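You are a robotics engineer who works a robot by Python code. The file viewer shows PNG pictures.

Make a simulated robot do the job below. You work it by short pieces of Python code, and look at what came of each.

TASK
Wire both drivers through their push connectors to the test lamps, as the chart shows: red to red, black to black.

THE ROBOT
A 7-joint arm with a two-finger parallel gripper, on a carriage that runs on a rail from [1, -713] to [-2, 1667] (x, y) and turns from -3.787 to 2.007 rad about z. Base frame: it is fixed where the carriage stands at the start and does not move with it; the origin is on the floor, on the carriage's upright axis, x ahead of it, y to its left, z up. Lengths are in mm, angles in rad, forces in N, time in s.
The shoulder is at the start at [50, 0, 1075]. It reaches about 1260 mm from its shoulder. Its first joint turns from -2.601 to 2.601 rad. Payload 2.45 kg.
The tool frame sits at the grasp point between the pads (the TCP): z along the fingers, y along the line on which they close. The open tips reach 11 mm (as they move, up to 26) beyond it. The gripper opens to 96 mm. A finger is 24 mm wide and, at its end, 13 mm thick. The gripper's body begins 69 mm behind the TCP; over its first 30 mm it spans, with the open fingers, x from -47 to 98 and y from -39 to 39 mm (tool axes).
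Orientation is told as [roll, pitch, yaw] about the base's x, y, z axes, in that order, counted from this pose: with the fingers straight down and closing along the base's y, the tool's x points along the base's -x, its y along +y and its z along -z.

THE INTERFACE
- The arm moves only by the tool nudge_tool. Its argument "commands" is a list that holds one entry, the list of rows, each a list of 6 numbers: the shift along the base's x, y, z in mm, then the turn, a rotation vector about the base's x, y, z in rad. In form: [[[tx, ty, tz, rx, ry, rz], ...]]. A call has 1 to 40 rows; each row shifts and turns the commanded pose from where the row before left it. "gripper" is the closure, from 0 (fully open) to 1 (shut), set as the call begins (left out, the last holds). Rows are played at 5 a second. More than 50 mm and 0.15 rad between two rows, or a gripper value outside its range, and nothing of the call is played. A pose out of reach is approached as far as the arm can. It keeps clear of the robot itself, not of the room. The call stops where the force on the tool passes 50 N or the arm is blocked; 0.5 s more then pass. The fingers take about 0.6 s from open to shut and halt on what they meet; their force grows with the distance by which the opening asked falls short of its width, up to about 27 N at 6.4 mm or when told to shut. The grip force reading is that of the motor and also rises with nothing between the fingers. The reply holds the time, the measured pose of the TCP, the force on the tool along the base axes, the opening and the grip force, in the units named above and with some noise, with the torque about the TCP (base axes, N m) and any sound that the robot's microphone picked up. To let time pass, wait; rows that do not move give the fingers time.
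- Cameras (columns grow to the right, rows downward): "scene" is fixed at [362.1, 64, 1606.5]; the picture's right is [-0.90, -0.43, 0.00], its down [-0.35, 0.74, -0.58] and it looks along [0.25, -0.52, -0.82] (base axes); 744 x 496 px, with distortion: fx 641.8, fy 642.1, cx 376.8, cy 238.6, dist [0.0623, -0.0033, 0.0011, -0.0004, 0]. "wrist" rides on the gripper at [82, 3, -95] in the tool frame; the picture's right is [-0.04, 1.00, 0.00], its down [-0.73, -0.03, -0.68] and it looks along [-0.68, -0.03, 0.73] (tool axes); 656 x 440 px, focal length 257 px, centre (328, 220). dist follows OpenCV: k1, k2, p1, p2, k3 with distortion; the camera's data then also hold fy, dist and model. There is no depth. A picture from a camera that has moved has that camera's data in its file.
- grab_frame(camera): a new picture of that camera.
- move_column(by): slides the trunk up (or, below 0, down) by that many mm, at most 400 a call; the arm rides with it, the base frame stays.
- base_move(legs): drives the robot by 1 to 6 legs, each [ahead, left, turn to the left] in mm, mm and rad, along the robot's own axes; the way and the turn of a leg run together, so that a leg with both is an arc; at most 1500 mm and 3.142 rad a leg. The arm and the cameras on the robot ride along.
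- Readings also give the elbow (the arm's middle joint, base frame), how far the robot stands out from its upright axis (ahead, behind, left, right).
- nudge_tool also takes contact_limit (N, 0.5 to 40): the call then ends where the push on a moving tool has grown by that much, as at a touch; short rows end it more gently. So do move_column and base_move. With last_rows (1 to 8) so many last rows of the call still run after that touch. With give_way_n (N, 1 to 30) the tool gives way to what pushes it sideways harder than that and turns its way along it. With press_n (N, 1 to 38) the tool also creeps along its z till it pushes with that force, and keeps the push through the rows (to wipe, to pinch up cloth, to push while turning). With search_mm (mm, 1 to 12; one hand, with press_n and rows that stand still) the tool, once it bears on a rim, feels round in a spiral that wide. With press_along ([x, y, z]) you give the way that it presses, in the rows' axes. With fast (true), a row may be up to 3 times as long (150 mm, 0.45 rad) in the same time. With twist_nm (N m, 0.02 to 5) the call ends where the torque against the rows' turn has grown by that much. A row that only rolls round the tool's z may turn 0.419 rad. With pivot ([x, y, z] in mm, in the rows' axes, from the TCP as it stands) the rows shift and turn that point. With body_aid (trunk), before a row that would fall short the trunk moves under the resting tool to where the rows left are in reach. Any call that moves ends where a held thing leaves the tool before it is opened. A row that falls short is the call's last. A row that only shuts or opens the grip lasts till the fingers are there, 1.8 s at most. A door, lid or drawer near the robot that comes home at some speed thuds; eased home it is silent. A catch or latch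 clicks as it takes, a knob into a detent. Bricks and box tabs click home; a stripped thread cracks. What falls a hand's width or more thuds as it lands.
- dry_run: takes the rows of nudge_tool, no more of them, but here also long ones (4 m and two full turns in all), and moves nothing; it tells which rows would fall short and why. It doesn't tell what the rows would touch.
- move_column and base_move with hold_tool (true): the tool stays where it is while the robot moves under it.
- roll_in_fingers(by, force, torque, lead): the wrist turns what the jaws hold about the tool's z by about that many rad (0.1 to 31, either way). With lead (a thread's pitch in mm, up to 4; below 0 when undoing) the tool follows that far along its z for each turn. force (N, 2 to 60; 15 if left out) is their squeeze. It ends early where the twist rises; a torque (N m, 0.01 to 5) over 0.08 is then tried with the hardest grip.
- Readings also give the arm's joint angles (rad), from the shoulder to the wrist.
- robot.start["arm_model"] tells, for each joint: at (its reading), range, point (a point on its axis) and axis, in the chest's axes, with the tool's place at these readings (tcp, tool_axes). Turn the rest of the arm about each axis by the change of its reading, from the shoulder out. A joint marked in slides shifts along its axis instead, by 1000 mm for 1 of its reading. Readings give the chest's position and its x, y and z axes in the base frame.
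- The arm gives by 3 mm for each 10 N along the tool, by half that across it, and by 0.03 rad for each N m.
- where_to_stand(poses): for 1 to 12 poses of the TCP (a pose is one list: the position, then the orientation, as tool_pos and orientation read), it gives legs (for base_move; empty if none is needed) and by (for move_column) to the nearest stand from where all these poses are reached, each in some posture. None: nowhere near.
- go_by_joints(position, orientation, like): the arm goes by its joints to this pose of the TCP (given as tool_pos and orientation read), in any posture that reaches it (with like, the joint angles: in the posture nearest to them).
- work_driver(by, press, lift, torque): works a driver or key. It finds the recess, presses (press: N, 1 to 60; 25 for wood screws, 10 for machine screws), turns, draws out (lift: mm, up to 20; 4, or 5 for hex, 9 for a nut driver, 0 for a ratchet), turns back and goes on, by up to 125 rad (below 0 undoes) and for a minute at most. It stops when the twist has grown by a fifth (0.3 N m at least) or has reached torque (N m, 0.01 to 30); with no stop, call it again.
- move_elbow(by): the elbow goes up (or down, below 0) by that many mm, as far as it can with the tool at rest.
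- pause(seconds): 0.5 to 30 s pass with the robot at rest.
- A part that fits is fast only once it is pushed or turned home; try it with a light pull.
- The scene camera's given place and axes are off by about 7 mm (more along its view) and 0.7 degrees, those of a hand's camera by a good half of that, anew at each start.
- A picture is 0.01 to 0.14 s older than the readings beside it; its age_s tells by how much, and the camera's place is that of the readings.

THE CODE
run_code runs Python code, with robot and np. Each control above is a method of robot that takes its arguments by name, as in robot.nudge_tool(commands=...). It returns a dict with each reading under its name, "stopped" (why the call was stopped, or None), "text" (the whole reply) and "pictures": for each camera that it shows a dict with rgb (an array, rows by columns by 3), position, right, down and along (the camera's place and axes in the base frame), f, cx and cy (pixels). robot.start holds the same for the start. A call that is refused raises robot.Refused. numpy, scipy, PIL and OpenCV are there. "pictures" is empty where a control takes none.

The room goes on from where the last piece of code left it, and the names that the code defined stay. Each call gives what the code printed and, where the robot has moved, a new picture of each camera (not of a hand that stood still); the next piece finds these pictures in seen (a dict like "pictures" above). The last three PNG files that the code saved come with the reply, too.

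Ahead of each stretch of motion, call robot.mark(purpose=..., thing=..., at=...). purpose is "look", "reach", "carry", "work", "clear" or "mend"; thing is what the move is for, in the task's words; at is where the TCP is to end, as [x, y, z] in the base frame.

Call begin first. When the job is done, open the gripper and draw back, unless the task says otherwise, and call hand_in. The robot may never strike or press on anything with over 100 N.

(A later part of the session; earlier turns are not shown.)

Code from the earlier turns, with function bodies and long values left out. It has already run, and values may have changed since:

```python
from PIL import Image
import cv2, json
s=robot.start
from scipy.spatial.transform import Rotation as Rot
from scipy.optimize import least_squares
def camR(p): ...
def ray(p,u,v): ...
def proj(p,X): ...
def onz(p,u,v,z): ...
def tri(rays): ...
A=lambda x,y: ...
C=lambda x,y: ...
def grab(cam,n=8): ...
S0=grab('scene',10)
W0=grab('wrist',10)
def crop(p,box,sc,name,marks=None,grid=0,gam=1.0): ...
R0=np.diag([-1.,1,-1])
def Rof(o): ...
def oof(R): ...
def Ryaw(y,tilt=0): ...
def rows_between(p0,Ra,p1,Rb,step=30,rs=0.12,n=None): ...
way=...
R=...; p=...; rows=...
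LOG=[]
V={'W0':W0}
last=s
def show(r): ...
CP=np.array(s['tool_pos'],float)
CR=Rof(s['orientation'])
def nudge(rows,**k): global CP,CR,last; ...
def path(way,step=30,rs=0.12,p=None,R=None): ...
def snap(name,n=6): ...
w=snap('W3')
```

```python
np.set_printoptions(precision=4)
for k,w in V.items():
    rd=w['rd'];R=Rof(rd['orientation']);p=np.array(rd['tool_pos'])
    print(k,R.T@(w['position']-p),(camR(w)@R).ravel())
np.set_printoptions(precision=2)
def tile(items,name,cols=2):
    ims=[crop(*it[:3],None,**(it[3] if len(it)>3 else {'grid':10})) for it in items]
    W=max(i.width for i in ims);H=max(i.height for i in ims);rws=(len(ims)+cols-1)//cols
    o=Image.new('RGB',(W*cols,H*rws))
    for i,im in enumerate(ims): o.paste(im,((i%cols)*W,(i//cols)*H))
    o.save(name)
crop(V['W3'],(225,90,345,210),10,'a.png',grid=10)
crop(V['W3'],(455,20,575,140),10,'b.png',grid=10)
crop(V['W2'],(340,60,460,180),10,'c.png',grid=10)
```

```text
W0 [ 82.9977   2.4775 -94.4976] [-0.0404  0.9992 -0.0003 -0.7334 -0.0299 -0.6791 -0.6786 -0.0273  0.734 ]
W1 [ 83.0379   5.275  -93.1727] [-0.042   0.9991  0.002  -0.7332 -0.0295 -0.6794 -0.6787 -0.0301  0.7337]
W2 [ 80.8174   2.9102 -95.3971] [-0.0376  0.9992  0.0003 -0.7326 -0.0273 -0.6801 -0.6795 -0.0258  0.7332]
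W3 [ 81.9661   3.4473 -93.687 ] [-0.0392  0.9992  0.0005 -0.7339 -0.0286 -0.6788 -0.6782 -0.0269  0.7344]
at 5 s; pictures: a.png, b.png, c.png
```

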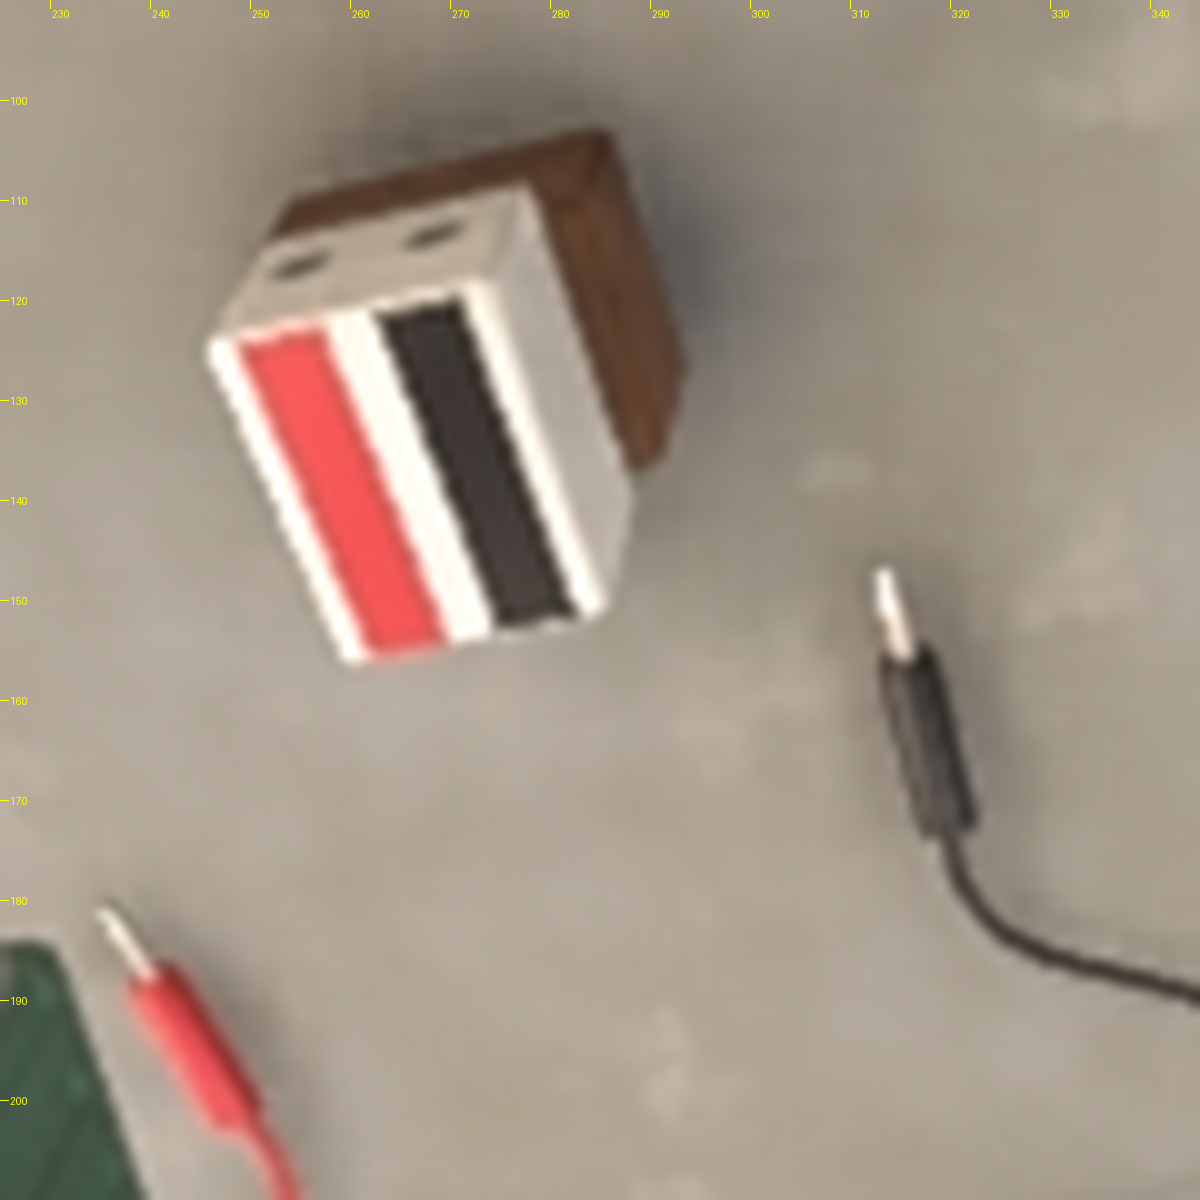

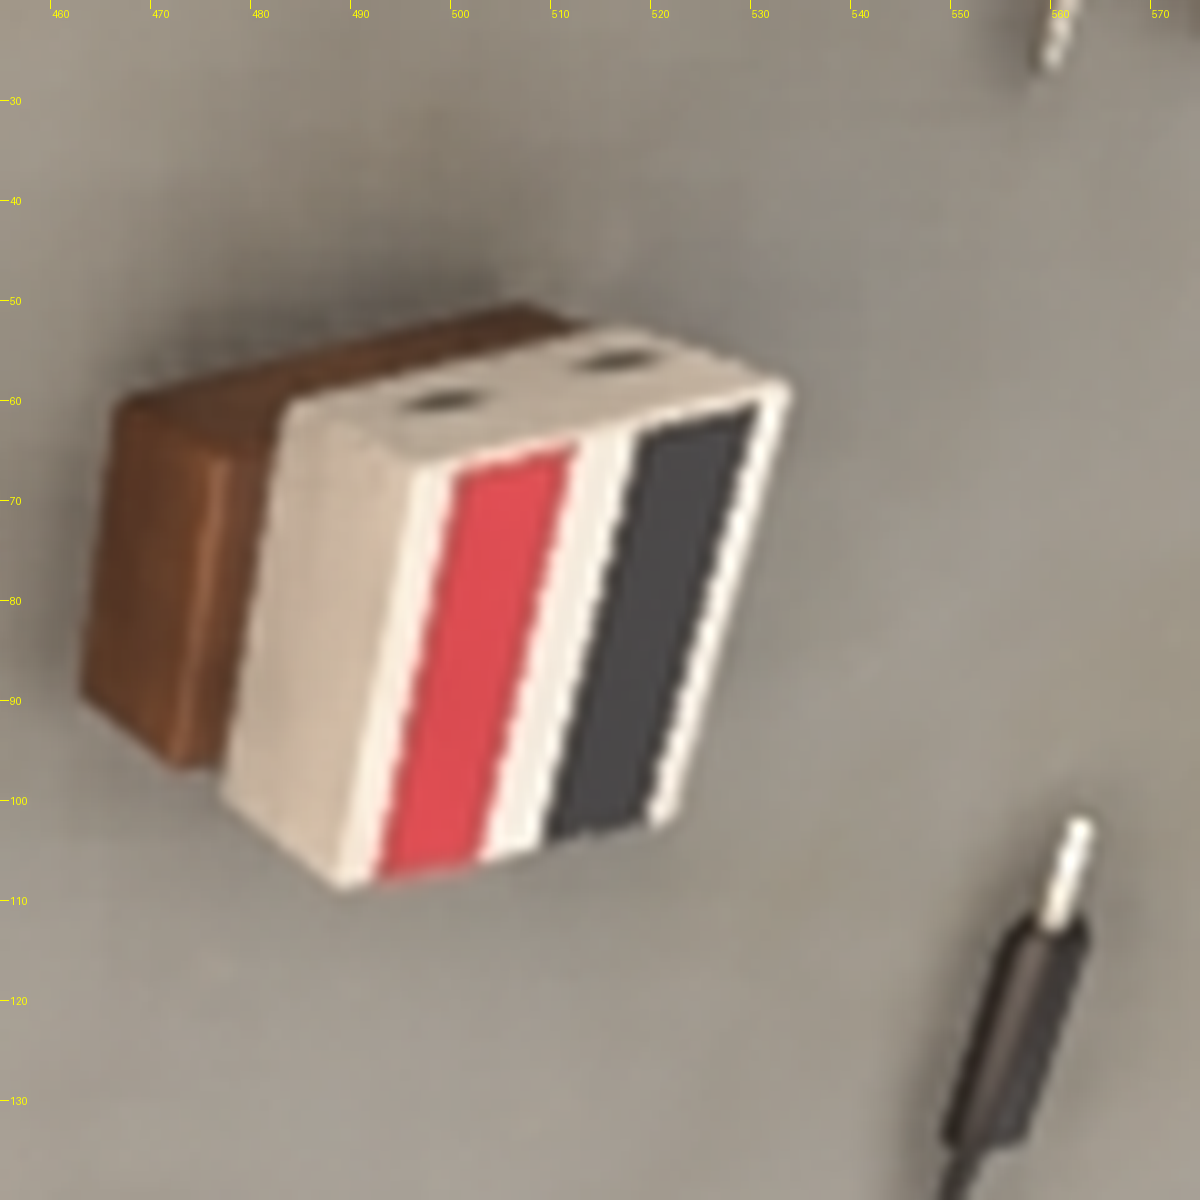

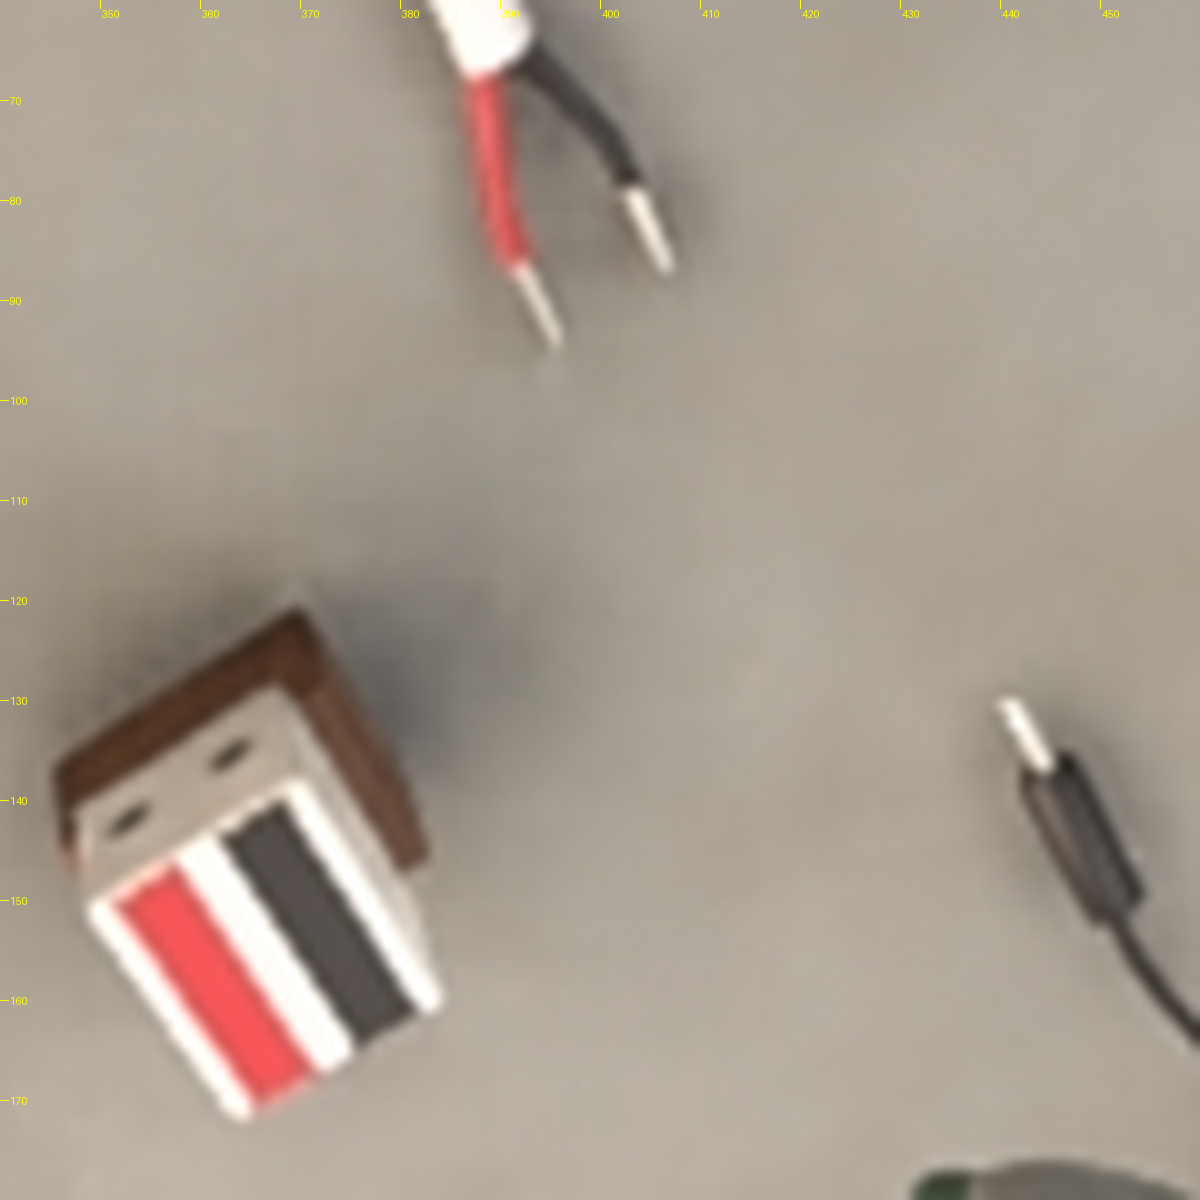

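```python
for rows,k,r in LOG: print(r['pictures'].get('wrist',{}).get('position'))
print([V[k]['position'] for k in V], seen['wrist']['position'])
gm=np.full((440,656),255,np.uint8)
cv2.fillPoly(gm,[np.array([(198,180),(234,178),(247,220),(222,290),(212,295),(238,340),(255,336),(405,336),(428,336),(452,288),(417,215),(428,172),(465,174),(495,232),(530,238),(541,262),(515,290),(478,352),(510,360),(545,440),(120,440),(160,360),(198,355),(155,292),(130,270),(140,243),(170,238)])],0)
def ortho(p,o,e1,e2,nx,ny,res,mask=None):
    I,J=np.meshgrid(np.arange(nx),np.arange(ny))
    X=np.array(o,float)+I.reshape(-1,1)*res*np.array(e1,float)+J.reshape(-1,1)*res*np.array(e2,float)
    uv=proj(p,X).reshape(ny,nx,2).astype(np.float32)-.5
    im=cv2.remap(p['f32'] if 'f32' in p else p['rgb'].astype(np.float32),uv[...,0],uv[...,1],cv2.INTER_CUBIC)
    m=np.full(p['rgb'].shape[:2],255,np.uint8) if mask is None else mask
    mm=cv2.remap(m,uv[...,0],uv[...,1],cv2.INTER_NEAREST)>0
    mm&=(((X-p['position'])@p['along'])>10).reshape(ny,nx)
    return im,mm
VA=dict(V);VA['S0']=S0
def mosaic(pl,name,views,cols=3):
    ims=[]
    for k,p in views.items():
        im,m=ortho(p,*pl,mask=None if k[0]=='S' else gm); ims.append(np.clip(im*m[...,None],0,255).astype(np.uint8))
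    while len(ims)%cols: ims.append(ims[0]*0)
    Image.fromarray(np.vstack([np.hstack(ims[i:i+cols]) for i in range(0,len(ims),cols)])).save(name)
mosaic(([470,-160,808],[1,0,0],[0,-1,0],460,660,.8),'a.png',VA)
e=np.array([65,0,92.]);e/=np.linalg.norm(e)
mosaic((np.array([828,-200,812])+e*300,[0,-1,0],-e,560,400,.8),'b.png',VA)
```

```text
None
None
None
[array([ 278.9, -547.3, 1165. ]), array([ 453.3, -488.3, 1053.8]), array([ 578.8, -453.5,  991.5]), array([ 697. , -421.7,  969.6])] [ 697.  -421.7  969.6]
at 5 s; pictures: a.png, b.png
```

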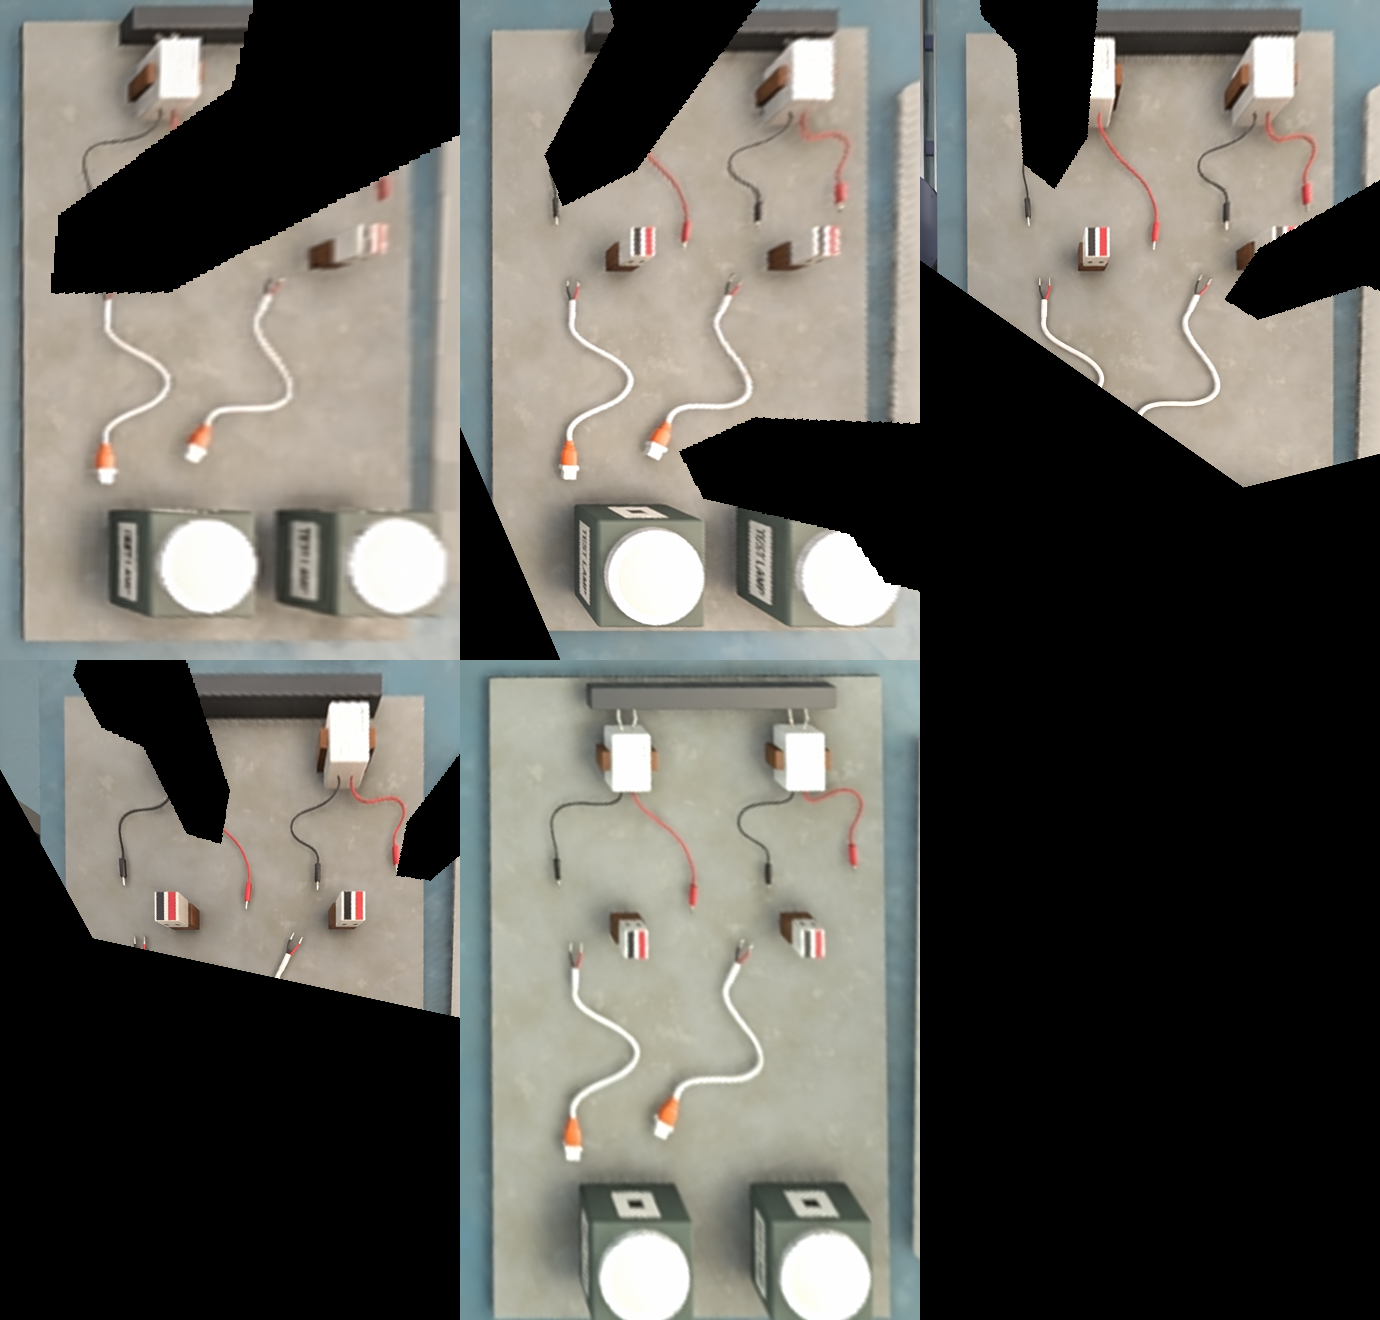

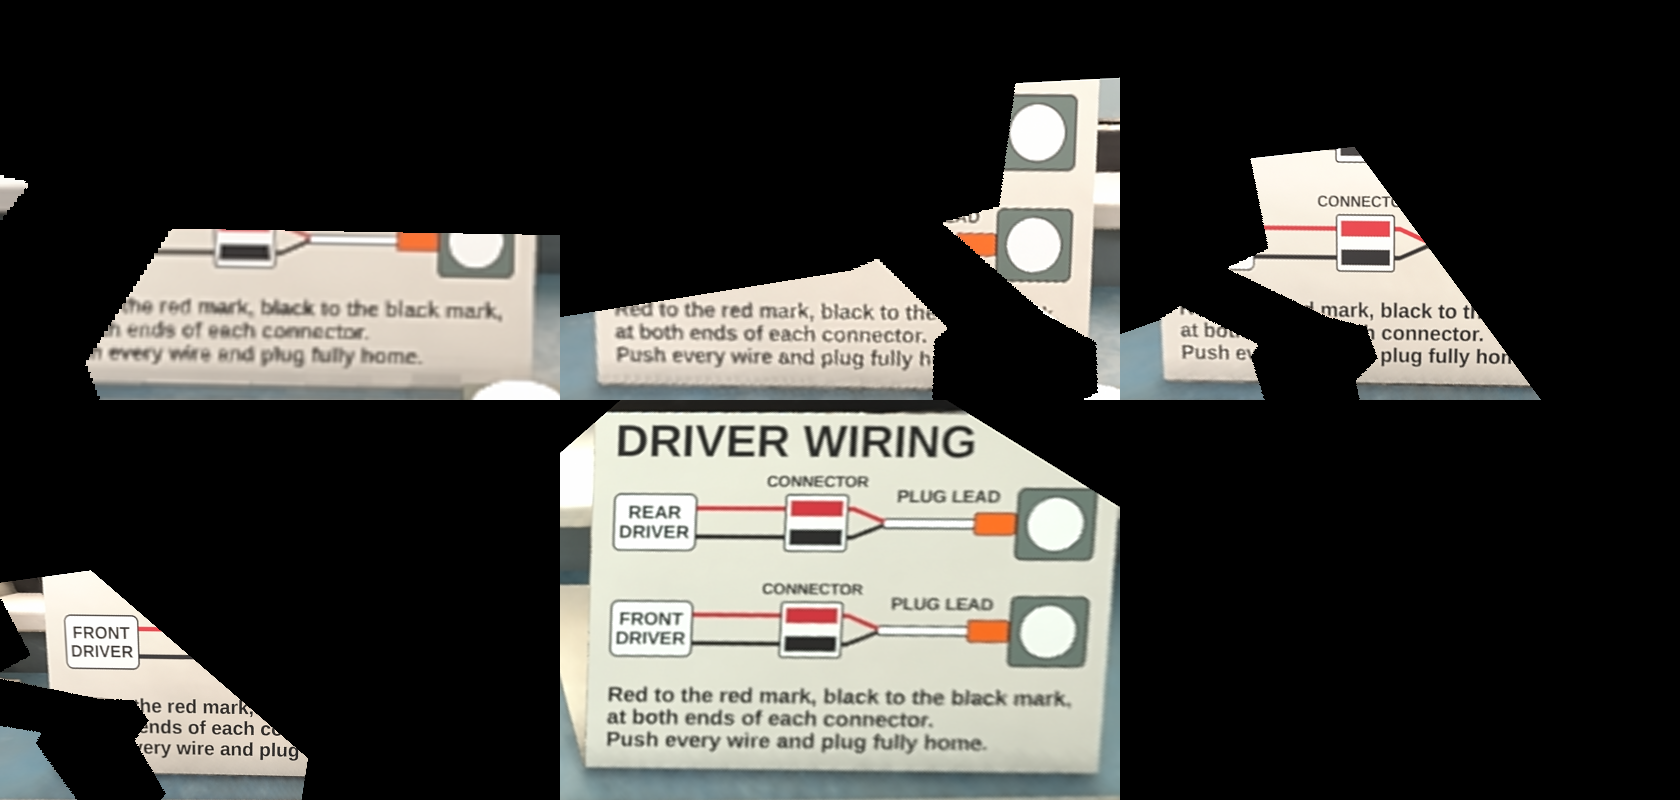

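```python
# nominal (given) hand-eye, from mean of readings
def orth(M):
    U,_,Vt=np.linalg.svd(M);return U@Vt
HE=np.zeros(6); SC=np.zeros(6)   # corrections in camera axes: shift, rotvec
def corr(p,x):
    q=dict(p);R=orth(camR(p)); q['position']=p['position']+R.T@x[:3]
    R2=Rot.from_rotvec(x[3:6]).as_matrix().T@R
    q['right'],q['down'],q['along']=R2; return q
def cam(k): 
    if k[0]=='S': return corr(VA[k],SC)
    return corr(V[k],HE)
def hp(im,m,s1=1.0,s2=6):
    g=np.log(np.maximum(im.mean(2),5)).astype(np.float32);mf=m.astype(np.float32)
    f=lambda s:cv2.GaussianBlur(g*mf,(0,0),s)/(cv2.GaussianBlur(mf,(0,0),s)+1e-6)
    return f(s1)-f(s2)
MASK={}
def match_plane(pl,keys,half=16,sr=22,stepp=20,thr=0.7,bad=None,s1=1.2):
    O={}
    for k in keys:
        im,m=ortho(cam(k),*pl,mask=None if k[0]=='S' else MASK.get(k,gm))
        if bad is not None: m=m&~bad(im,k)
        O[k]=(hp(im,m,s1),m)
    o,e1,e2,nx,ny,res=pl;tracks=[]
    P=lambda i,j:np.array(o,float)+i*res*np.array(e1,float)+j*res*np.array(e2,float)
    for j in range(half+sr,ny-half-sr,stepp):
        for i in range(half+sr,nx-half-sr,stepp):
            ks=[k for k in keys if O[k][1][j-half-2:j+half+3,i-half-2:i+half+3].all()]
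            if len(ks)<2: continue
            ks.sort(key=lambda k:np.linalg.norm(cam(k)['position']-P(i,j)))
            T=O[ks[0]][0][j-half:j+half+1,i-half:i+half+1]
            gy,gx=np.gradient(T);ev=np.linalg.eigvalsh([[np.mean(gx*gx),np.mean(gx*gy)],[np.mean(gx*gy),np.mean(gy*gy)]])
            if ev[0]<0.25*ev[1] or ev[0]<1e-6: continue
            tr={ks[0]:proj(cam(ks[0]),P(i,j))}
            for k in ks[1:]:
                c=cv2.matchTemplate(O[k][0][j-half-sr:j+half+sr+1,i-half-sr:i+half+sr+1],T,cv2.TM_CCOEFF_NORMED)
                y,x=np.unravel_index(c.argmax(),c.shape)
                if c[y,x]<thr or min(x,y)==0 or max(x,y)==2*sr: continue
                n=c[y-1:y+2,x-1:x+2];g=np.array([n[1,2]-n[1,0],n[2,1]-n[0,1]])/2
                hxy=(n[2,2]+n[0,0]-n[0,2]-n[2,0])/4
                H=np.array([[n[1,2]+n[1,0]-2*n[1,1],hxy],[hxy,n[2,1]+n[0,1]-2*n[1,1]]]);d=-np.linalg.solve(H,g)
                if abs(d).max()>1: continue
                tr[k]=proj(cam(k),P(i+x-sr+d[0],j+y-sr+d[1]))
            if len(tr)>1: tracks.append(tr)
    return tracks
def badmat(im,k):
    g=im.mean(2);med=cv2.medianBlur(np.clip(im,0,255).astype(np.uint8),41).astype(np.float32)
    b=(abs(im-med).max(2)>22)|(im[...,2]>im[...,0]+6)|(g<95)|(g>215)
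    return cv2.dilate(b.astype(np.uint8),np.ones((3,3),np.uint8))>0
keys=['W0','W1','W2','W3','S0']
ZM=789.
TM=match_plane(([470,-150,ZM],[1,0,0],[0,-1,0],480,700,.8),keys,half=14,bad=badmat,stepp=16)
print(len(TM),{k:sum(k in t for t in TM) for k in keys})
for t in TM[::8]:
    ks=[k for k in t if k[0]=='W']
    if len(ks)>1: print(ks,*tri([ray(cam(k),*t[k]) for k in ks]))
print(tri([ray(cam('W1'),375,303),ray(cam('W2'),271,301.5),ray(cam('W3'),231.5,263)]))
print(tri([ray(cam('W1'),146.5,333.5),ray(cam('W0'),324,333)]))
```

```text
207 {'W0': 136, 'W1': 161, 'W2': 145, 'W3': 72, 'S0': 1}
['W2', 'W1', 'W0'] [ 524.34 -191.33  788.85] [0.04, 1.01, 1.04]
['W3', 'W2'] [ 664.82 -201.53  787.78] [0.9, 0.9]
['W3', 'W2'] [ 677.82 -215.24  788.65] [1.04, 1.04]
['W3', 'W2'] [ 677.81 -228.04  788.48] [0.97, 0.97]
['W2', 'W3', 'W1', 'W0'] [ 524.33 -255.27  788.32] [0.25, 1.22, 0.55, 1.37]
['W2', 'W3', 'W1', 'W0'] [ 524.07 -280.71  788.21] [0.2, 1.36, 0.53, 1.4]
['W3', 'W2'] [ 601.13 -306.28  789.4 ] [0.66, 0.66]
['W3', 'W1'] [ 600.27 -317.89  787.83] [0.92, 0.92]
['W2', 'W1'] [ 523.91 -344.11  787.24] [0.14, 0.14]
['W2', 'W1'] [ 523.25 -368.7   784.97] [0.42, 0.42]
['W3', 'W2'] [ 677.86 -382.91  789.62] [0.82, 0.82]
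['W3', 'W1', 'W0'] [ 778.35 -395.41  792.29] [1.55, 0.81, 1.64]
['W2', 'W1', 'W0'] [ 639.11 -408.29  788.89] [1.03, 1.02, 1.1]
['W3', 'W1', 'W0'] [ 791.29 -408.29  791.56] [1.2, 1.07, 1.16]
['W2', 'W1', 'W0'] [ 726.44 -422.15  791.95] [0.58, 0.99, 0.72]
['W1', 'W0'] [ 535.88 -435.42  793.03] [0.2, 0.2]
['W2', 'W1', 'W0'] [ 763.04 -434.72  792.82] [0.87, 1.24, 0.76]
['W2', 'W1'] [ 640.62 -446.99  785.04] [0.52, 0.52]
['W2', 'W1', 'W0'] [ 787.19 -447.54  793.7 ] [0.74, 1.23, 0.71]
['W2', 'W1', 'W0'] [ 651.34 -459.63  789.8 ] [1.03, 1.13, 0.88]
['W1', 'W0'] [ 536.5  -473.41  791.31] [0.08, 0.08]
['W2', 'W1'] [ 808.71 -473.15  786.09] [0.48, 0.48]
['W1', 'W0'] [ 523.46 -498.73  792.62] [0.08, 0.08]
['W1', 'W0'] [ 536.15 -511.35  792.39] [0.05, 0.05]
['W2', 'W0'] [ 788.49 -510.38  793.69] [0.2, 0.2]
['W1', 'W0'] [ 524.08 -537.14  790.83] [0.31, 0.31]
(array([ 855.77, -211.13,  786.08]), [0.71, 2.27, 1.86])
(array([ 901.32, -581.58,  893.24]), [0.86, 0.86])
at 5 s; pictures: none, as the robot has not moved
```

```python
e=np.array([62,0,107.]);e/=np.linalg.norm(e);e1=np.array([-17,-400,0.]);e1/=np.linalg.norm(e1)
plC=(np.array([857,-190,787])+e*300,e1,-e,600,420,.8)
TC=match_plane(plC,keys[:4],half=14,sr=16,stepp=16,thr=.75);print(len(TC))
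def rays_v(p,uv):
    uv=np.asarray(uv,float)
    if 'dist' in p:
        K=np.array([[p['f'],0,p['cx']],[0,p['fy'],p['cy']],[0,0,1]]);xy=cv2.undistortPoints(uv[:,None,:],K,np.array(p['dist']))[:,0]
    else: xy=(uv-[p['cx'],p['cy']])/p['f']
    d=np.c_[xy,np.ones(len(xy))]@camR(p);return d/np.linalg.norm(d,axis=1)[:,None]
def pack(T,ks):
    T=[{k:v for k,v in t.items() if k in ks} for t in T];T=[t for t in T if len(t)>1]
    return len(T),{k:(np.array([i for i,t in enumerate(T) if k in t]),np.array([t[k] for t in T if k in t])) for k in ks if any(k in t for t in T)}
def resid_tracks(PK,cams,z=None,ret=False):
    n,D=PK;A=np.zeros((n,3,3));b=np.zeros((n,3))
    if n==0: return np.zeros(0)
    X=None
    for it in range(2):
        A[:]=0;b[:]=0
        for k,(ix,uv) in D.items():
            d=rays_v(cams[k],uv);M=np.eye(3)-d[:,:,None]*d[:,None,:]
            if X is not None: M=M*((cams[k]['f']/((X[ix]-cams[k]['position'])@cams[k]['along']))**2)[:,None,None]
            A[ix]+=M;b[ix]+=M@cams[k]['position']
        if z is not None: A[:,2,2]+=1e5;b[:,2]+=1e5*z
        X=np.linalg.solve(A,b[...,None])[...,0]
    r={k:(np.atleast_2d(proj(cams[k],X[ix]))-uv) for k,(ix,uv) in D.items()}
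    if ret: return X,r
    return np.concatenate([v.ravel() for v in r.values()])
def BA(TM,TC,ks,sp=0.05,sr=0.0001,sf=1e-3):
    wk=[k for k in ks if k[0]!='S'];PM=pack(TM,ks);PC=pack(TC,ks)
    def cams(x):
        c={k:corr(corr(V[k],x[:6]),x[14+6*i:20+6*i]) for i,k in enumerate(wk)}
        for k in c: c[k]['f']=c[k]['f']+x[13]
        if 'S0' in ks: c['S0']=corr(S0,x[6:12])
        return c
    sg=np.r_[[3]*3,[.006]*3,[7]*3,[.012]*3,100,sf,([sp]*3+[sr]*3)*len(wk)]
    x0=np.zeros(len(sg));x0[12]=789
    def f(x):
        c=cams(x);r=np.r_[resid_tracks(PM,c,x[12]),resid_tracks(PC,c)]/.15
        r=np.sign(r)*np.sqrt(np.log1p(r*r/2)*2)
        return np.r_[r,(x-x0)/sg]
    xi=x0.copy();xi[:6]=HE;xi[6:12]=SC
    o=least_squares(f,xi,x_scale=sg,max_nfev=60);x=o.x;sd=np.sqrt(np.diag(np.linalg.inv(o.jac.T@o.jac)))
    print('cost',round(o.cost),'HE',x[:3],x[3:6]*1e3,'sd',sd[:3],sd[3:6]*1e3,'z',x[12],sd[12],'df',x[13])
    c=cams(x)
    for nm,P_,z in (('mat',PM,x[12]),('free',PC,None)):
        if P_[0]: print(nm,{k:round(float(np.median(np.linalg.norm(v,axis=1))),2) for k,v in resid_tracks(P_,c,z,True)[1].items()})
    for i,k in enumerate(wk): print(' ',k,x[14+6*i:17+6*i],x[17+6*i:20+6*i]*1e3)
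    return x,c
x,c=BA(TM,TC,keys[:4]);HE=x[:6].copy();ZM=x[12]
x2,c=BA(TM,TC,keys[:4],.7,.002,.5)
```

```text
90
cost 665 HE [0.01 0.22 0.08] [ 3.42 -5.33  3.14] sd [0.04 0.04 0.03] [0.2  0.18 0.38] z 787.1046003159835 0.08163640164192418 df 9.156874367739748e-06
mat {'W0': 0.2, 'W1': 0.17, 'W2': 0.18, 'W3': 0.19}
free {'W0': 0.08, 'W1': 0.06, 'W2': 0.03, 'W3': 0.04}
  W0 [ 0.06 -0.14  0.01] [ 0.31 -0.02 -0.03]
  W1 [-0.16  0.46 -0.12] [-0.66 -0.1  -0.1 ]
  W2 [ 0.16 -0.58  0.24] [0.6  0.06 0.27]
  W3 [-0.04  0.27 -0.11] [-0.24  0.05 -0.14]
cost 328 HE [0.01 0.4  0.24] [ 3.64 -3.    0.15] sd [0.03 0.04 0.04] [1.06 1.06 1.21] z 786.7173765384757 0.11619167092618286 df 0.002468638873169122
mat {'W0': 0.14, 'W1': 0.1, 'W2': 0.12, 'W3': 0.11}
free {'W0': 0.06, 'W1': 0.04, 'W2': 0.03, 'W3': 0.02}
  W0 [ 0.06 -0.01 -0.17] [ 0.44 -1.42 -0.33]
  W1 [-1.02  0.76 -0.4 ] [0.45 1.61 0.31]
  W2 [ 0.64 -0.93  0.8 ] [ 0.08 -1.29  0.7 ]
  W3 [-0.17  0.58  0.21] [-0.61  0.77 -0.64]
at 5 s; pictures: none, as the robot has not moved
```

```python
def lsq(f,x0,st,nfev=50):
    st=np.array(st,float)
    def J(x):
        r=f(x);return np.array([(f(x+np.eye(len(x))[i]*st[i])-r)/st[i] for i in range(len(x))]).T
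    o=least_squares(f,np.array(x0,float),jac=J,x_scale=st*1e3,max_nfev=nfev)
    return o,np.sqrt(np.diag(np.linalg.pinv((o.jac*st).T@(o.jac*st),1e-14)))*st
def BA(TM,TC,ks,sp=0.05,sr=0.0001,sf=1e-2,verbose=True):
    wk=[k for k in ks if k[0]!='S'];PM=pack(TM,ks);PC=pack(TC,ks)
    def cams(x):
        c={k:corr(corr(V[k],x[:6]),x[14+6*i:20+6*i]) for i,k in enumerate(wk)}
        for k in c: c[k]['f']=c[k]['f']+x[13]
        if 'S0' in ks: c['S0']=corr(S0,x[6:12])
        return c
    sg=np.r_[[3]*3,[.006]*3,[7]*3,[.012]*3,100,sf,([sp]*3+[sr]*3)*len(wk)]
    st=np.r_[([1e-3]*3+[3e-6]*3)*2,1e-3,1e-3,([1e-3]*3+[3e-6]*3)*len(wk)]
    x0=np.zeros(len(sg));x0[12]=789
    def f(x):
        c=cams(x);r=np.r_[resid_tracks(PM,c,x[12]),resid_tracks(PC,c)]/.15
        r=np.sign(r)*np.sqrt(np.log1p(r*r/2)*2)
        return np.r_[r,(x-x0)/sg]
    xi=x0.copy();xi[:6]=HE;xi[6:12]=SC;xi[12]=ZM
    o,sd=lsq(f,xi,st);x=o.x
    print('cost',round(o.cost),'HE',x[:3],x[3:6]*1e3,'sd',sd[:3],sd[3:6]*1e3,'z',round(x[12],2),round(sd[12],2),'df',round(x[13],2),round(sd[13],2))
    c=cams(x)
    for nm,P_,z in (('mat',PM,x[12]),('free',PC,None)):
        if P_[0]: print(nm,{k:round(float(np.median(np.linalg.norm(v,axis=1))),2) for k,v in resid_tracks(P_,c,z,True)[1].items()})
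    if verbose:
        for i,k in enumerate(wk): print(' ',k,x[14+6*i:17+6*i],x[17+6*i:20+6*i]*1e3)
    return x,c
x,c=BA(TM,TC,keys[:4],sf=.3);HE=x[:6].copy();ZM=x[12]
x2,c=BA(TM,TC,keys[:4],.7,.002,.3)
```

```text
cost 658 HE [-0.03  3.16 -1.7 ] [ 3.52 -3.04  1.06] sd [0.25 2.06 2.18] [0.32 0.71 0.72] z 790.61 2.99 df 0.32 0.17
mat {'W0': 0.19, 'W1': 0.17, 'W2': 0.18, 'W3': 0.18}
free {'W0': 0.08, 'W1': 0.06, 'W2': 0.03, 'W3': 0.04}
  W0 [ 0.08 -0.11  0.04] [ 0.27  0.02 -0.05]
  W1 [-0.14  0.42 -0.17] [-0.61 -0.06 -0.11]
  W2 [ 0.12 -0.62  0.22] [0.62 0.01 0.27]
  W3 [-0.06  0.31 -0.08] [-0.28  0.04 -0.11]
cost 327 HE [0.71 3.02 0.23] [ 3.8  -0.41 -1.98] sd [1.4  2.3  2.41] [1.11 3.13 3.38] z 789.63 3.16 df 0.26 0.23
mat {'W0': 0.14, 'W1': 0.1, 'W2': 0.12, 'W3': 0.11}
free {'W0': 0.06, 'W1': 0.03, 'W2': 0.03, 'W3': 0.02}
  W0 [0.62 0.07 0.11] [ 1.21 -1.23 -0.86]
  W1 [-0.81  0.69 -0.68] [1.14 2.01 0.2 ]
  W2 [ 0.61 -0.99  0.5 ] [-0.03 -0.86  0.91]
  W3 [-0.07  0.62  0.12] [-1.3   0.95 -0.43]
at 5 s; pictures: none, as the robot has not moved
```

```python
Vorig={k:dict(v) for k,v in V.items()}
cmdp={'W0':(np.array(s['tool_pos']),Rof(s['orientation'])),'W1':(np.array([530,-455,960.]),Ryaw(.45)),'W2':(np.array([625,-385,895.]),Ryaw(1.)),'W3':(np.array([715,-340,875.]),Ryaw(1.4))}
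TC0=np.array([82.2,3.2,-94.6]);RC0=orth(np.mean([camR(w)@Rof(w['rd']['orientation']) for w in V.values()],0))
def withpose(w,p,R):
    q=dict(w);q['position']=p+R@TC0;q['right'],q['down'],q['along']=RC0@R.T;return q
def toolof(w):
    R=orth(camR(w)).T@RC0;return w['position']-R@TC0,R
for k in V:
    p,R=toolof(V[k]);print(k,'cam-cmd',p-cmdp[k][0],(oof(R)-oof(cmdp[k][1]))*1e3,'rd-cmd',V[k]['rd']['tool_pos']-cmdp[k][0],(V[k]['rd']['orientation']-oof(cmdp[k][1]))*1e3, V[k]['rd']['joint angles'],V[k]['rd']['chest position'],V[k]['rd']['robot x, y, heading'])
for nm in ['cmd','rd']:
    for k in V: V[k]=withpose(Vorig[k],*(cmdp[k] if nm=='cmd' else (np.array(Vorig[k]['rd']['tool_pos']),Rof(Vorig[k]['rd']['orientation']))))
    print(nm);BA(TM,TC,keys[:4],.5,.0015,.3)
for k in V: V[k]=Vorig[k]
```

```text
W0 cam-cmd [-0.82 -0.69 -0.12] [ 0.92  0.22 -0.61] rd-cmd [0. 0. 0.] [0. 0. 0.] [1.056, 1.894, 0.094, 0.113, 0.0, -1.894, -1.056] [-0.4, -0.4, 1074.8] [2.0, 0.2, 0.003]
W1 cam-cmd [-1.12 -0.58 -0.72] [ 0.58 -1.02 -3.23] rd-cmd [ 0.4 -1.8  0.7] [ 2. -1. -1.] [0.761, 1.723, 0.096, 0.115, 0.002, -1.724, -1.21] [-0.3, -0.4, 1074.8] [2.0, 0.2, 0.003]
W2 cam-cmd [ 0.98 -1.    1.98] [ 1.27 -1.01 -1.77] rd-cmd [ 0.1 -2.2  1.1] [ 1.  0. -4.] [0.592, 1.625, 0.108, 0.127, 0.002, -1.625, -1.59] [-0.3, -0.4, 1074.8] [2.0, 0.2, 0.003]
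W3 cam-cmd [-1.09 -1.29 -0.08] [ 4.23  0.81 -2.39] rd-cmd [-0.8 -1.5  0.9] [ 4.  0. -3.] [0.475, 1.593, 0.134, 0.154, -0.002, -1.597, -1.873] [-0.4, -0.4, 1074.8] [2.0, 0.2, 0.003]
cmd
cost 326 HE [-1.27  2.75 -0.02] [ 3.45  1.21 -1.15] sd [1.12 2.24 2.36] [0.9  2.8  3.04] z 788.04 3.09 df 0.22 0.23
mat {'W0': 0.14, 'W1': 0.1, 'W2': 0.11, 'W3': 0.1}
free {'W0': 0.06, 'W1': 0.04, 'W2': 0.03, 'W3': 0.02}
  W0 [ 0.17  0.11 -0.01] [ 1.47 -0.76 -2.19]
  W1 [-0.   -0.24 -0.15] [0.2  0.39 0.44]
  W2 [-0.35  0.41 -0.05] [-1.04 -1.23  0.37]
  W3 [ 0.31 -0.09  0.23] [-0.08  2.19  1.32]
rd
cost 325 HE [ 0.75  2.66 -0.1 ] [ 4.   -2.05 -0.04] sd [1.12 2.24 2.36] [0.9  2.82 3.06] z 790.6 3.09 df 0.26 0.23
mat {'W0': 0.14, 'W1': 0.1, 'W2': 0.11, 'W3': 0.11}
free {'W0': 0.06, 'W1': 0.03, 'W2': 0.02, 'W3': 0.02}
  W0 [-0.16  0.2   0.18] [ 1.39 -1.22  0.14]
  W1 [ 0.45 -0.42 -0.27] [ 0.99 -0.46  0.98]
  W2 [-0.22  0.57  0.22] [-1.29  0.73 -0.44]
  W3 [ 0.11 -0.16 -0.1 ] [-0.51  1.34 -0.65]
at 5 s; pictures: none, as the robot has not moved
```

```python
def meanpose(L):
    return np.mean([l[0] for l in L],0),orth(np.mean([l[1] for l in L],0))
for k in V:
    rd=Vorig[k]['rd'];V[k]=withpose(Vorig[k],*meanpose([toolof(Vorig[k]),(np.array(rd['tool_pos']),Rof(rd['orientation']))]))
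x,CAM=BA(TM,TC,keys[:4],.4,.0012,.3);HE=x[:6].copy();ZM=x[12]
def cam(k):
    if k in CAM: return CAM[k]
    return corr(S0,SC) if k[0]=='S' else corr(V[k],HE)
# seed the scene camera from board corners and a few parts
man=[{'S0':A(752,1185),'W0':C(1333,60),'W1':(561.5,174.5),'W2':(542,224),'W3':(557,249.5)},{'S0':A(1217,225),'W0':C(60,103)},{'S0':A(35,853),'W2':(309,309),'W3':(274,286.5)},
{'S0':A(958,190),'W0':C(247,360),'W1':(131,125)},{'S0':(254.5,73.5),'W0':(324,333),'W1':(146.5,333.5)},{'S0':A(797,786),'W2':(448,143.8),'W3':(556.8,123.5)},{'S0':A(977,402),'W0':C(428,226),'W1':(247,101.5)},{'S0':A(282,595),'W2':(253,257.5),'W3':(244.7,195)}]
x,CAM=BA(TM,TC+man*3,keys,.4,.0012,.3);HE=x[:6].copy();ZM=x[12];SC=x[6:12].copy();print(SC[:3],SC[3:]*1e3)
Xc,_=resid_tracks(pack(TC,keys),CAM,None,True);mc=Xc.mean(0);n=np.linalg.svd(Xc-mc)[2][2];print(mc,n,np.std((Xc-mc)@n))
e1=np.cross(n,[0,0,1]);e1*=-np.sign(e1[1])/np.linalg.norm(e1);e2=np.cross(n,e1);e2*=-np.sign(e2[2])
o=plC[0]-n*((plC[0]-mc)@n);plC=(o,e1,e2,600,420,.8)
for it in range(2):
    plM=([470,-150,ZM],[1,0,0],[0,-1,0],480,700,.8)
    TM=match_plane(plM,keys,half=14,sr=8,bad=badmat,stepp=14,thr=.8);TC=match_plane(plC,keys,half=14,sr=8,stepp=16,thr=.85)
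    print(len(TM),len(TC),{k:sum(k in t for t in TM) for k in keys})
    x,CAM=BA(TM,TC,keys,.4,.0012,.3);HE=x[:6].copy();ZM=x[12];SC=x[6:12].copy()
mosaic(([520,-240,ZM+2.5],[1,0,0],[0,-1,0],700,450,.4),'a.png',{k:cam(k) for k in ['W1','W2','W3','S0']},2)
```

```text
cost 325 HE [ 0.47  2.76 -0.06] [ 3.96 -1.49 -0.86] sd [0.96 2.21 2.32] [0.77 2.55 2.78] z 789.92 3.06 df 0.24 0.23
mat {'W0': 0.15, 'W1': 0.1, 'W2': 0.12, 'W3': 0.11}
free {'W0': 0.06, 'W1': 0.04, 'W2': 0.03, 'W3': 0.02}
  W0 [0.14 0.07 0.14] [ 0.94 -1.16 -0.19]
  W1 [-0.16  0.12 -0.44] [0.79 0.58 0.58]
  W2 [ 0.17 -0.23  0.36] [-0.62 -0.2   0.18]
  W3 [-0.05  0.16 -0.05] [-0.74  1.04 -0.59]
cost 469 HE [0.49 0.39 3.05] [ 3.95 -0.39 -2.62] sd [0.93 2.07 2.15] [0.77 2.43 2.62] z 786.24 2.88 df 0.16 0.22
mat {'W0': 0.14, 'W1': 0.1, 'W2': 0.12, 'W3': 0.11, 'S0': 6.14}
free {'W0': 0.07, 'W1': 0.04, 'W2': 0.04, 'W3': 0.03, 'S0': 0.2}
  W0 [0.15 0.04 0.28] [ 0.58 -1.6  -0.35]
  W1 [-0.18 -0.04 -0.41] [0.54 0.48 0.58]
  W2 [ 0.17 -0.27  0.26] [-0.64  0.01  0.12]
  W3 [-0.02  0.37 -0.05] [-0.07  1.46 -0.43]
[-17.5  -16.46 -13.48] [-32.67   7.44   3.65]
[ 872.31 -374.93  823.84] [ 0.86 -0.   -0.52] 2.62556623988171
271 173 {'W0': 164, 'W1': 184, 'W2': 166, 'W3': 89, 'S0': 222}
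cost 426 HE [ 1.13  1.84 -0.2 ] [ 4.74 -4.21  0.98] sd [0.88 2.05 2.13] [0.69 2.39 2.58] z 789.57 2.86 df -0.03 0.17
mat {'W0': 0.12, 'W1': 0.09, 'W2': 0.11, 'W3': 0.12, 'S0': 0.1}
free {'W0': 0.06, 'W1': 0.04, 'W2': 0.04, 'W3': 0.04, 'S0': 0.04}
  W0 [ 0.25 -0.07  0.15] [ 0.26 -1.43 -0.28]
  W1 [-0.27  0.04 -0.28] [0.2  0.38 0.55]
  W2 [ 0.07 -0.32  0.35] [-0.96  0.05  0.25]
  W3 [ 0.08  0.45 -0.2 ] [ 0.88  1.19 -0.45]
276 191 {'W0': 167, 'W1': 188, 'W2': 167, 'W3': 94, 'S0': 217}
cost 425 HE [ 0.99  1.96 -0.15] [ 4.86 -3.88  0.77] sd [0.88 2.05 2.13] [0.68 2.39 2.58] z 789.56 2.86 df -0.02 0.17
mat {'W0': 0.12, 'W1': 0.08, 'W2': 0.1, 'W3': 0.1, 'S0': 0.1}
free {'W0': 0.07, 'W1': 0.04, 'W2': 0.04, 'W3': 0.03, 'S0': 0.03}
  W0 [ 0.23 -0.09  0.16] [ 0.07 -1.43 -0.3 ]
  W1 [-0.26  0.07 -0.3 ] [0.21 0.36 0.49]
  W2 [ 0.06 -0.28  0.35] [-0.7   0.12  0.29]
  W3 [ 0.09  0.41 -0.19] [ 0.8   1.15 -0.42]
at 5 s; pictures: a.png
```

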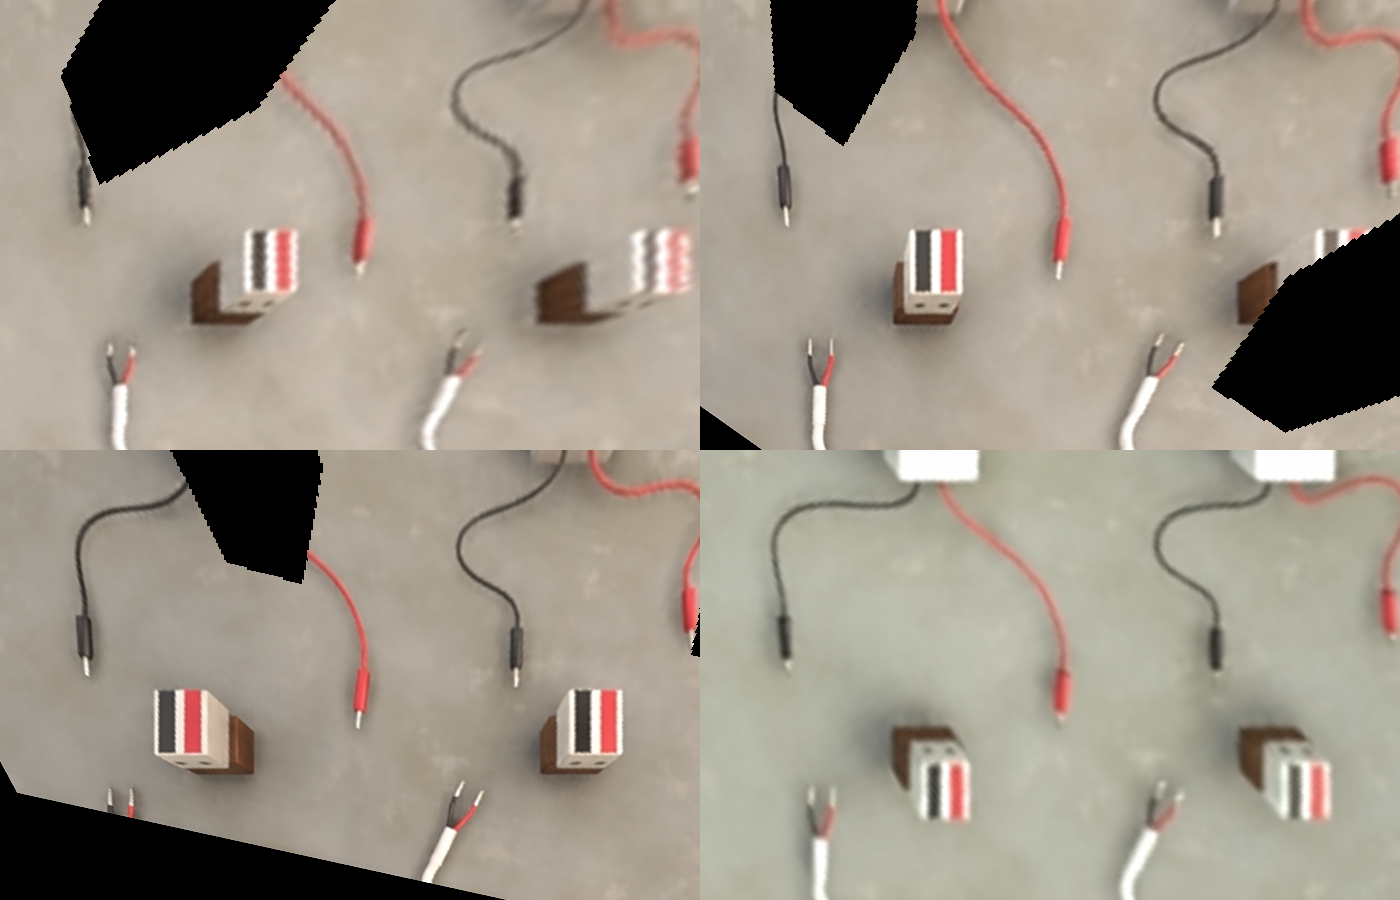

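```python
def T(**kw): return tri([ray(cam(k),*v) for k,v in kw.items()])
a3=lambda x,y:(225+x/10,90+y/10);b3=lambda x,y:(455+x/10,20+y/10);c2=lambda x,y:(340+x/10,60+y/10)
sa=lambda x,y:(300+x/11,240+y/11);sb=lambda x,y:(215+x/11,205+y/11)
print('F hole red -y',*T(W3=b3(443,402),W2=c2(128,820)))
print('F hole blk -y',*T(W3=b3(617,360),W2=c2(230,755)))
print('F blk stripe -y',*T(W3=b3(699,416),W2=c2(252,817),S0=sa(689,232)))
print('F blk stripe +y',*T(W3=b3(594,836),W2=c2(390,1030),S0=sa(620,347)))
print('F red stripe -y',*T(W3=b3(517,458),W2=c2(143,882),S0=sa(632,205)))
print('F red stripe +y',*T(W3=b3(427,871),W2=c2(288,1091),S0=sa(562,325)))
print('R blk stripe -y',*T(W3=a3(418,304),S0=sb(715,255)))
print('R blk stripe +y',*T(W3=a3(539,624),S0=sb(640,362)))
print('R red stripe -y',*T(W3=a3(281,336),S0=sb(660,230)))
print('R red stripe +y',*T(W3=a3(411,652),S0=sb(584,338)))
print('Fblk tip',*T(W3=b3(1083,818),W2=c2(1005,697)))
print('Fblk sleeve front',*T(W3=b3(1052,928),W2=c2(1046,768)))
print('Fblk sleeve mid',*T(W3=b3(1018,1032),W2=c2(1081,838),S0=sa(855,820)))
print('F fork red tip',*T(W3=b3(1050,72),W2=c2(559,347)))
mosaic(([590,-335,ZM+30],[1,0,0],[0,-1,0],450,450,.1),'a.png',{k:cam(k) for k in ['W1','W2','W3','S0']},2)
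im=[ortho(cam(k),[775,-280,ZM+2.5],[1,0,0],[0,-1,0],450,500,.1)[0] for k in ['W2','W3','S0']]
im2=[ortho(cam(k),[535,-290,ZM+2.5],[1,0,0],[0,-1,0],450,500,.1)[0] for k in ['W2','W3','S0']]
Image.fromarray(np.clip(np.vstack([np.hstack(im),np.hstack(im2)]),0,255).astype(np.uint8)).save('b.png')
```

```text
F hole red -y [ 613.23 -371.71  813.46] [0.04, 0.04]
F hole blk -y [ 604.59 -371.71  813.35] [0.01, 0.01]
F blk stripe -y [ 604.5  -370.56  821.4 ] [0.09, 0.1, 0.06]
F blk stripe +y [ 604.59 -350.12  822.11] [0.2, 0.25, 0.17]
F red stripe -y [ 613.23 -370.84  821.78] [0.13, 0.03, 0.11]
F red stripe +y [ 613.22 -349.98  822.01] [0.19, 0.11, 0.15]
R blk stripe -y [ 743.67 -370.6   821.44] [0.03, 0.03]
R blk stripe +y [ 743.35 -350.19  822.59] [0.03, 0.03]
R red stripe -y [ 752.21 -370.71  822.04] [0.18, 0.18]
R red stripe +y [ 751.99 -350.21  822.92] [0.14, 0.14]
Fblk tip [ 554.77 -330.32  792.  ] [0.16, 0.16]
Fblk sleeve front [ 554.08 -322.73  792.13] [0.06, 0.06]
Fblk sleeve mid [ 553.75 -314.95  791.97] [0.28, 0.06, 0.34]
F fork red tip [ 572.5  -375.24  792.44] [0.11, 0.11]
at 5 s; pictures: a.png, b.png
```

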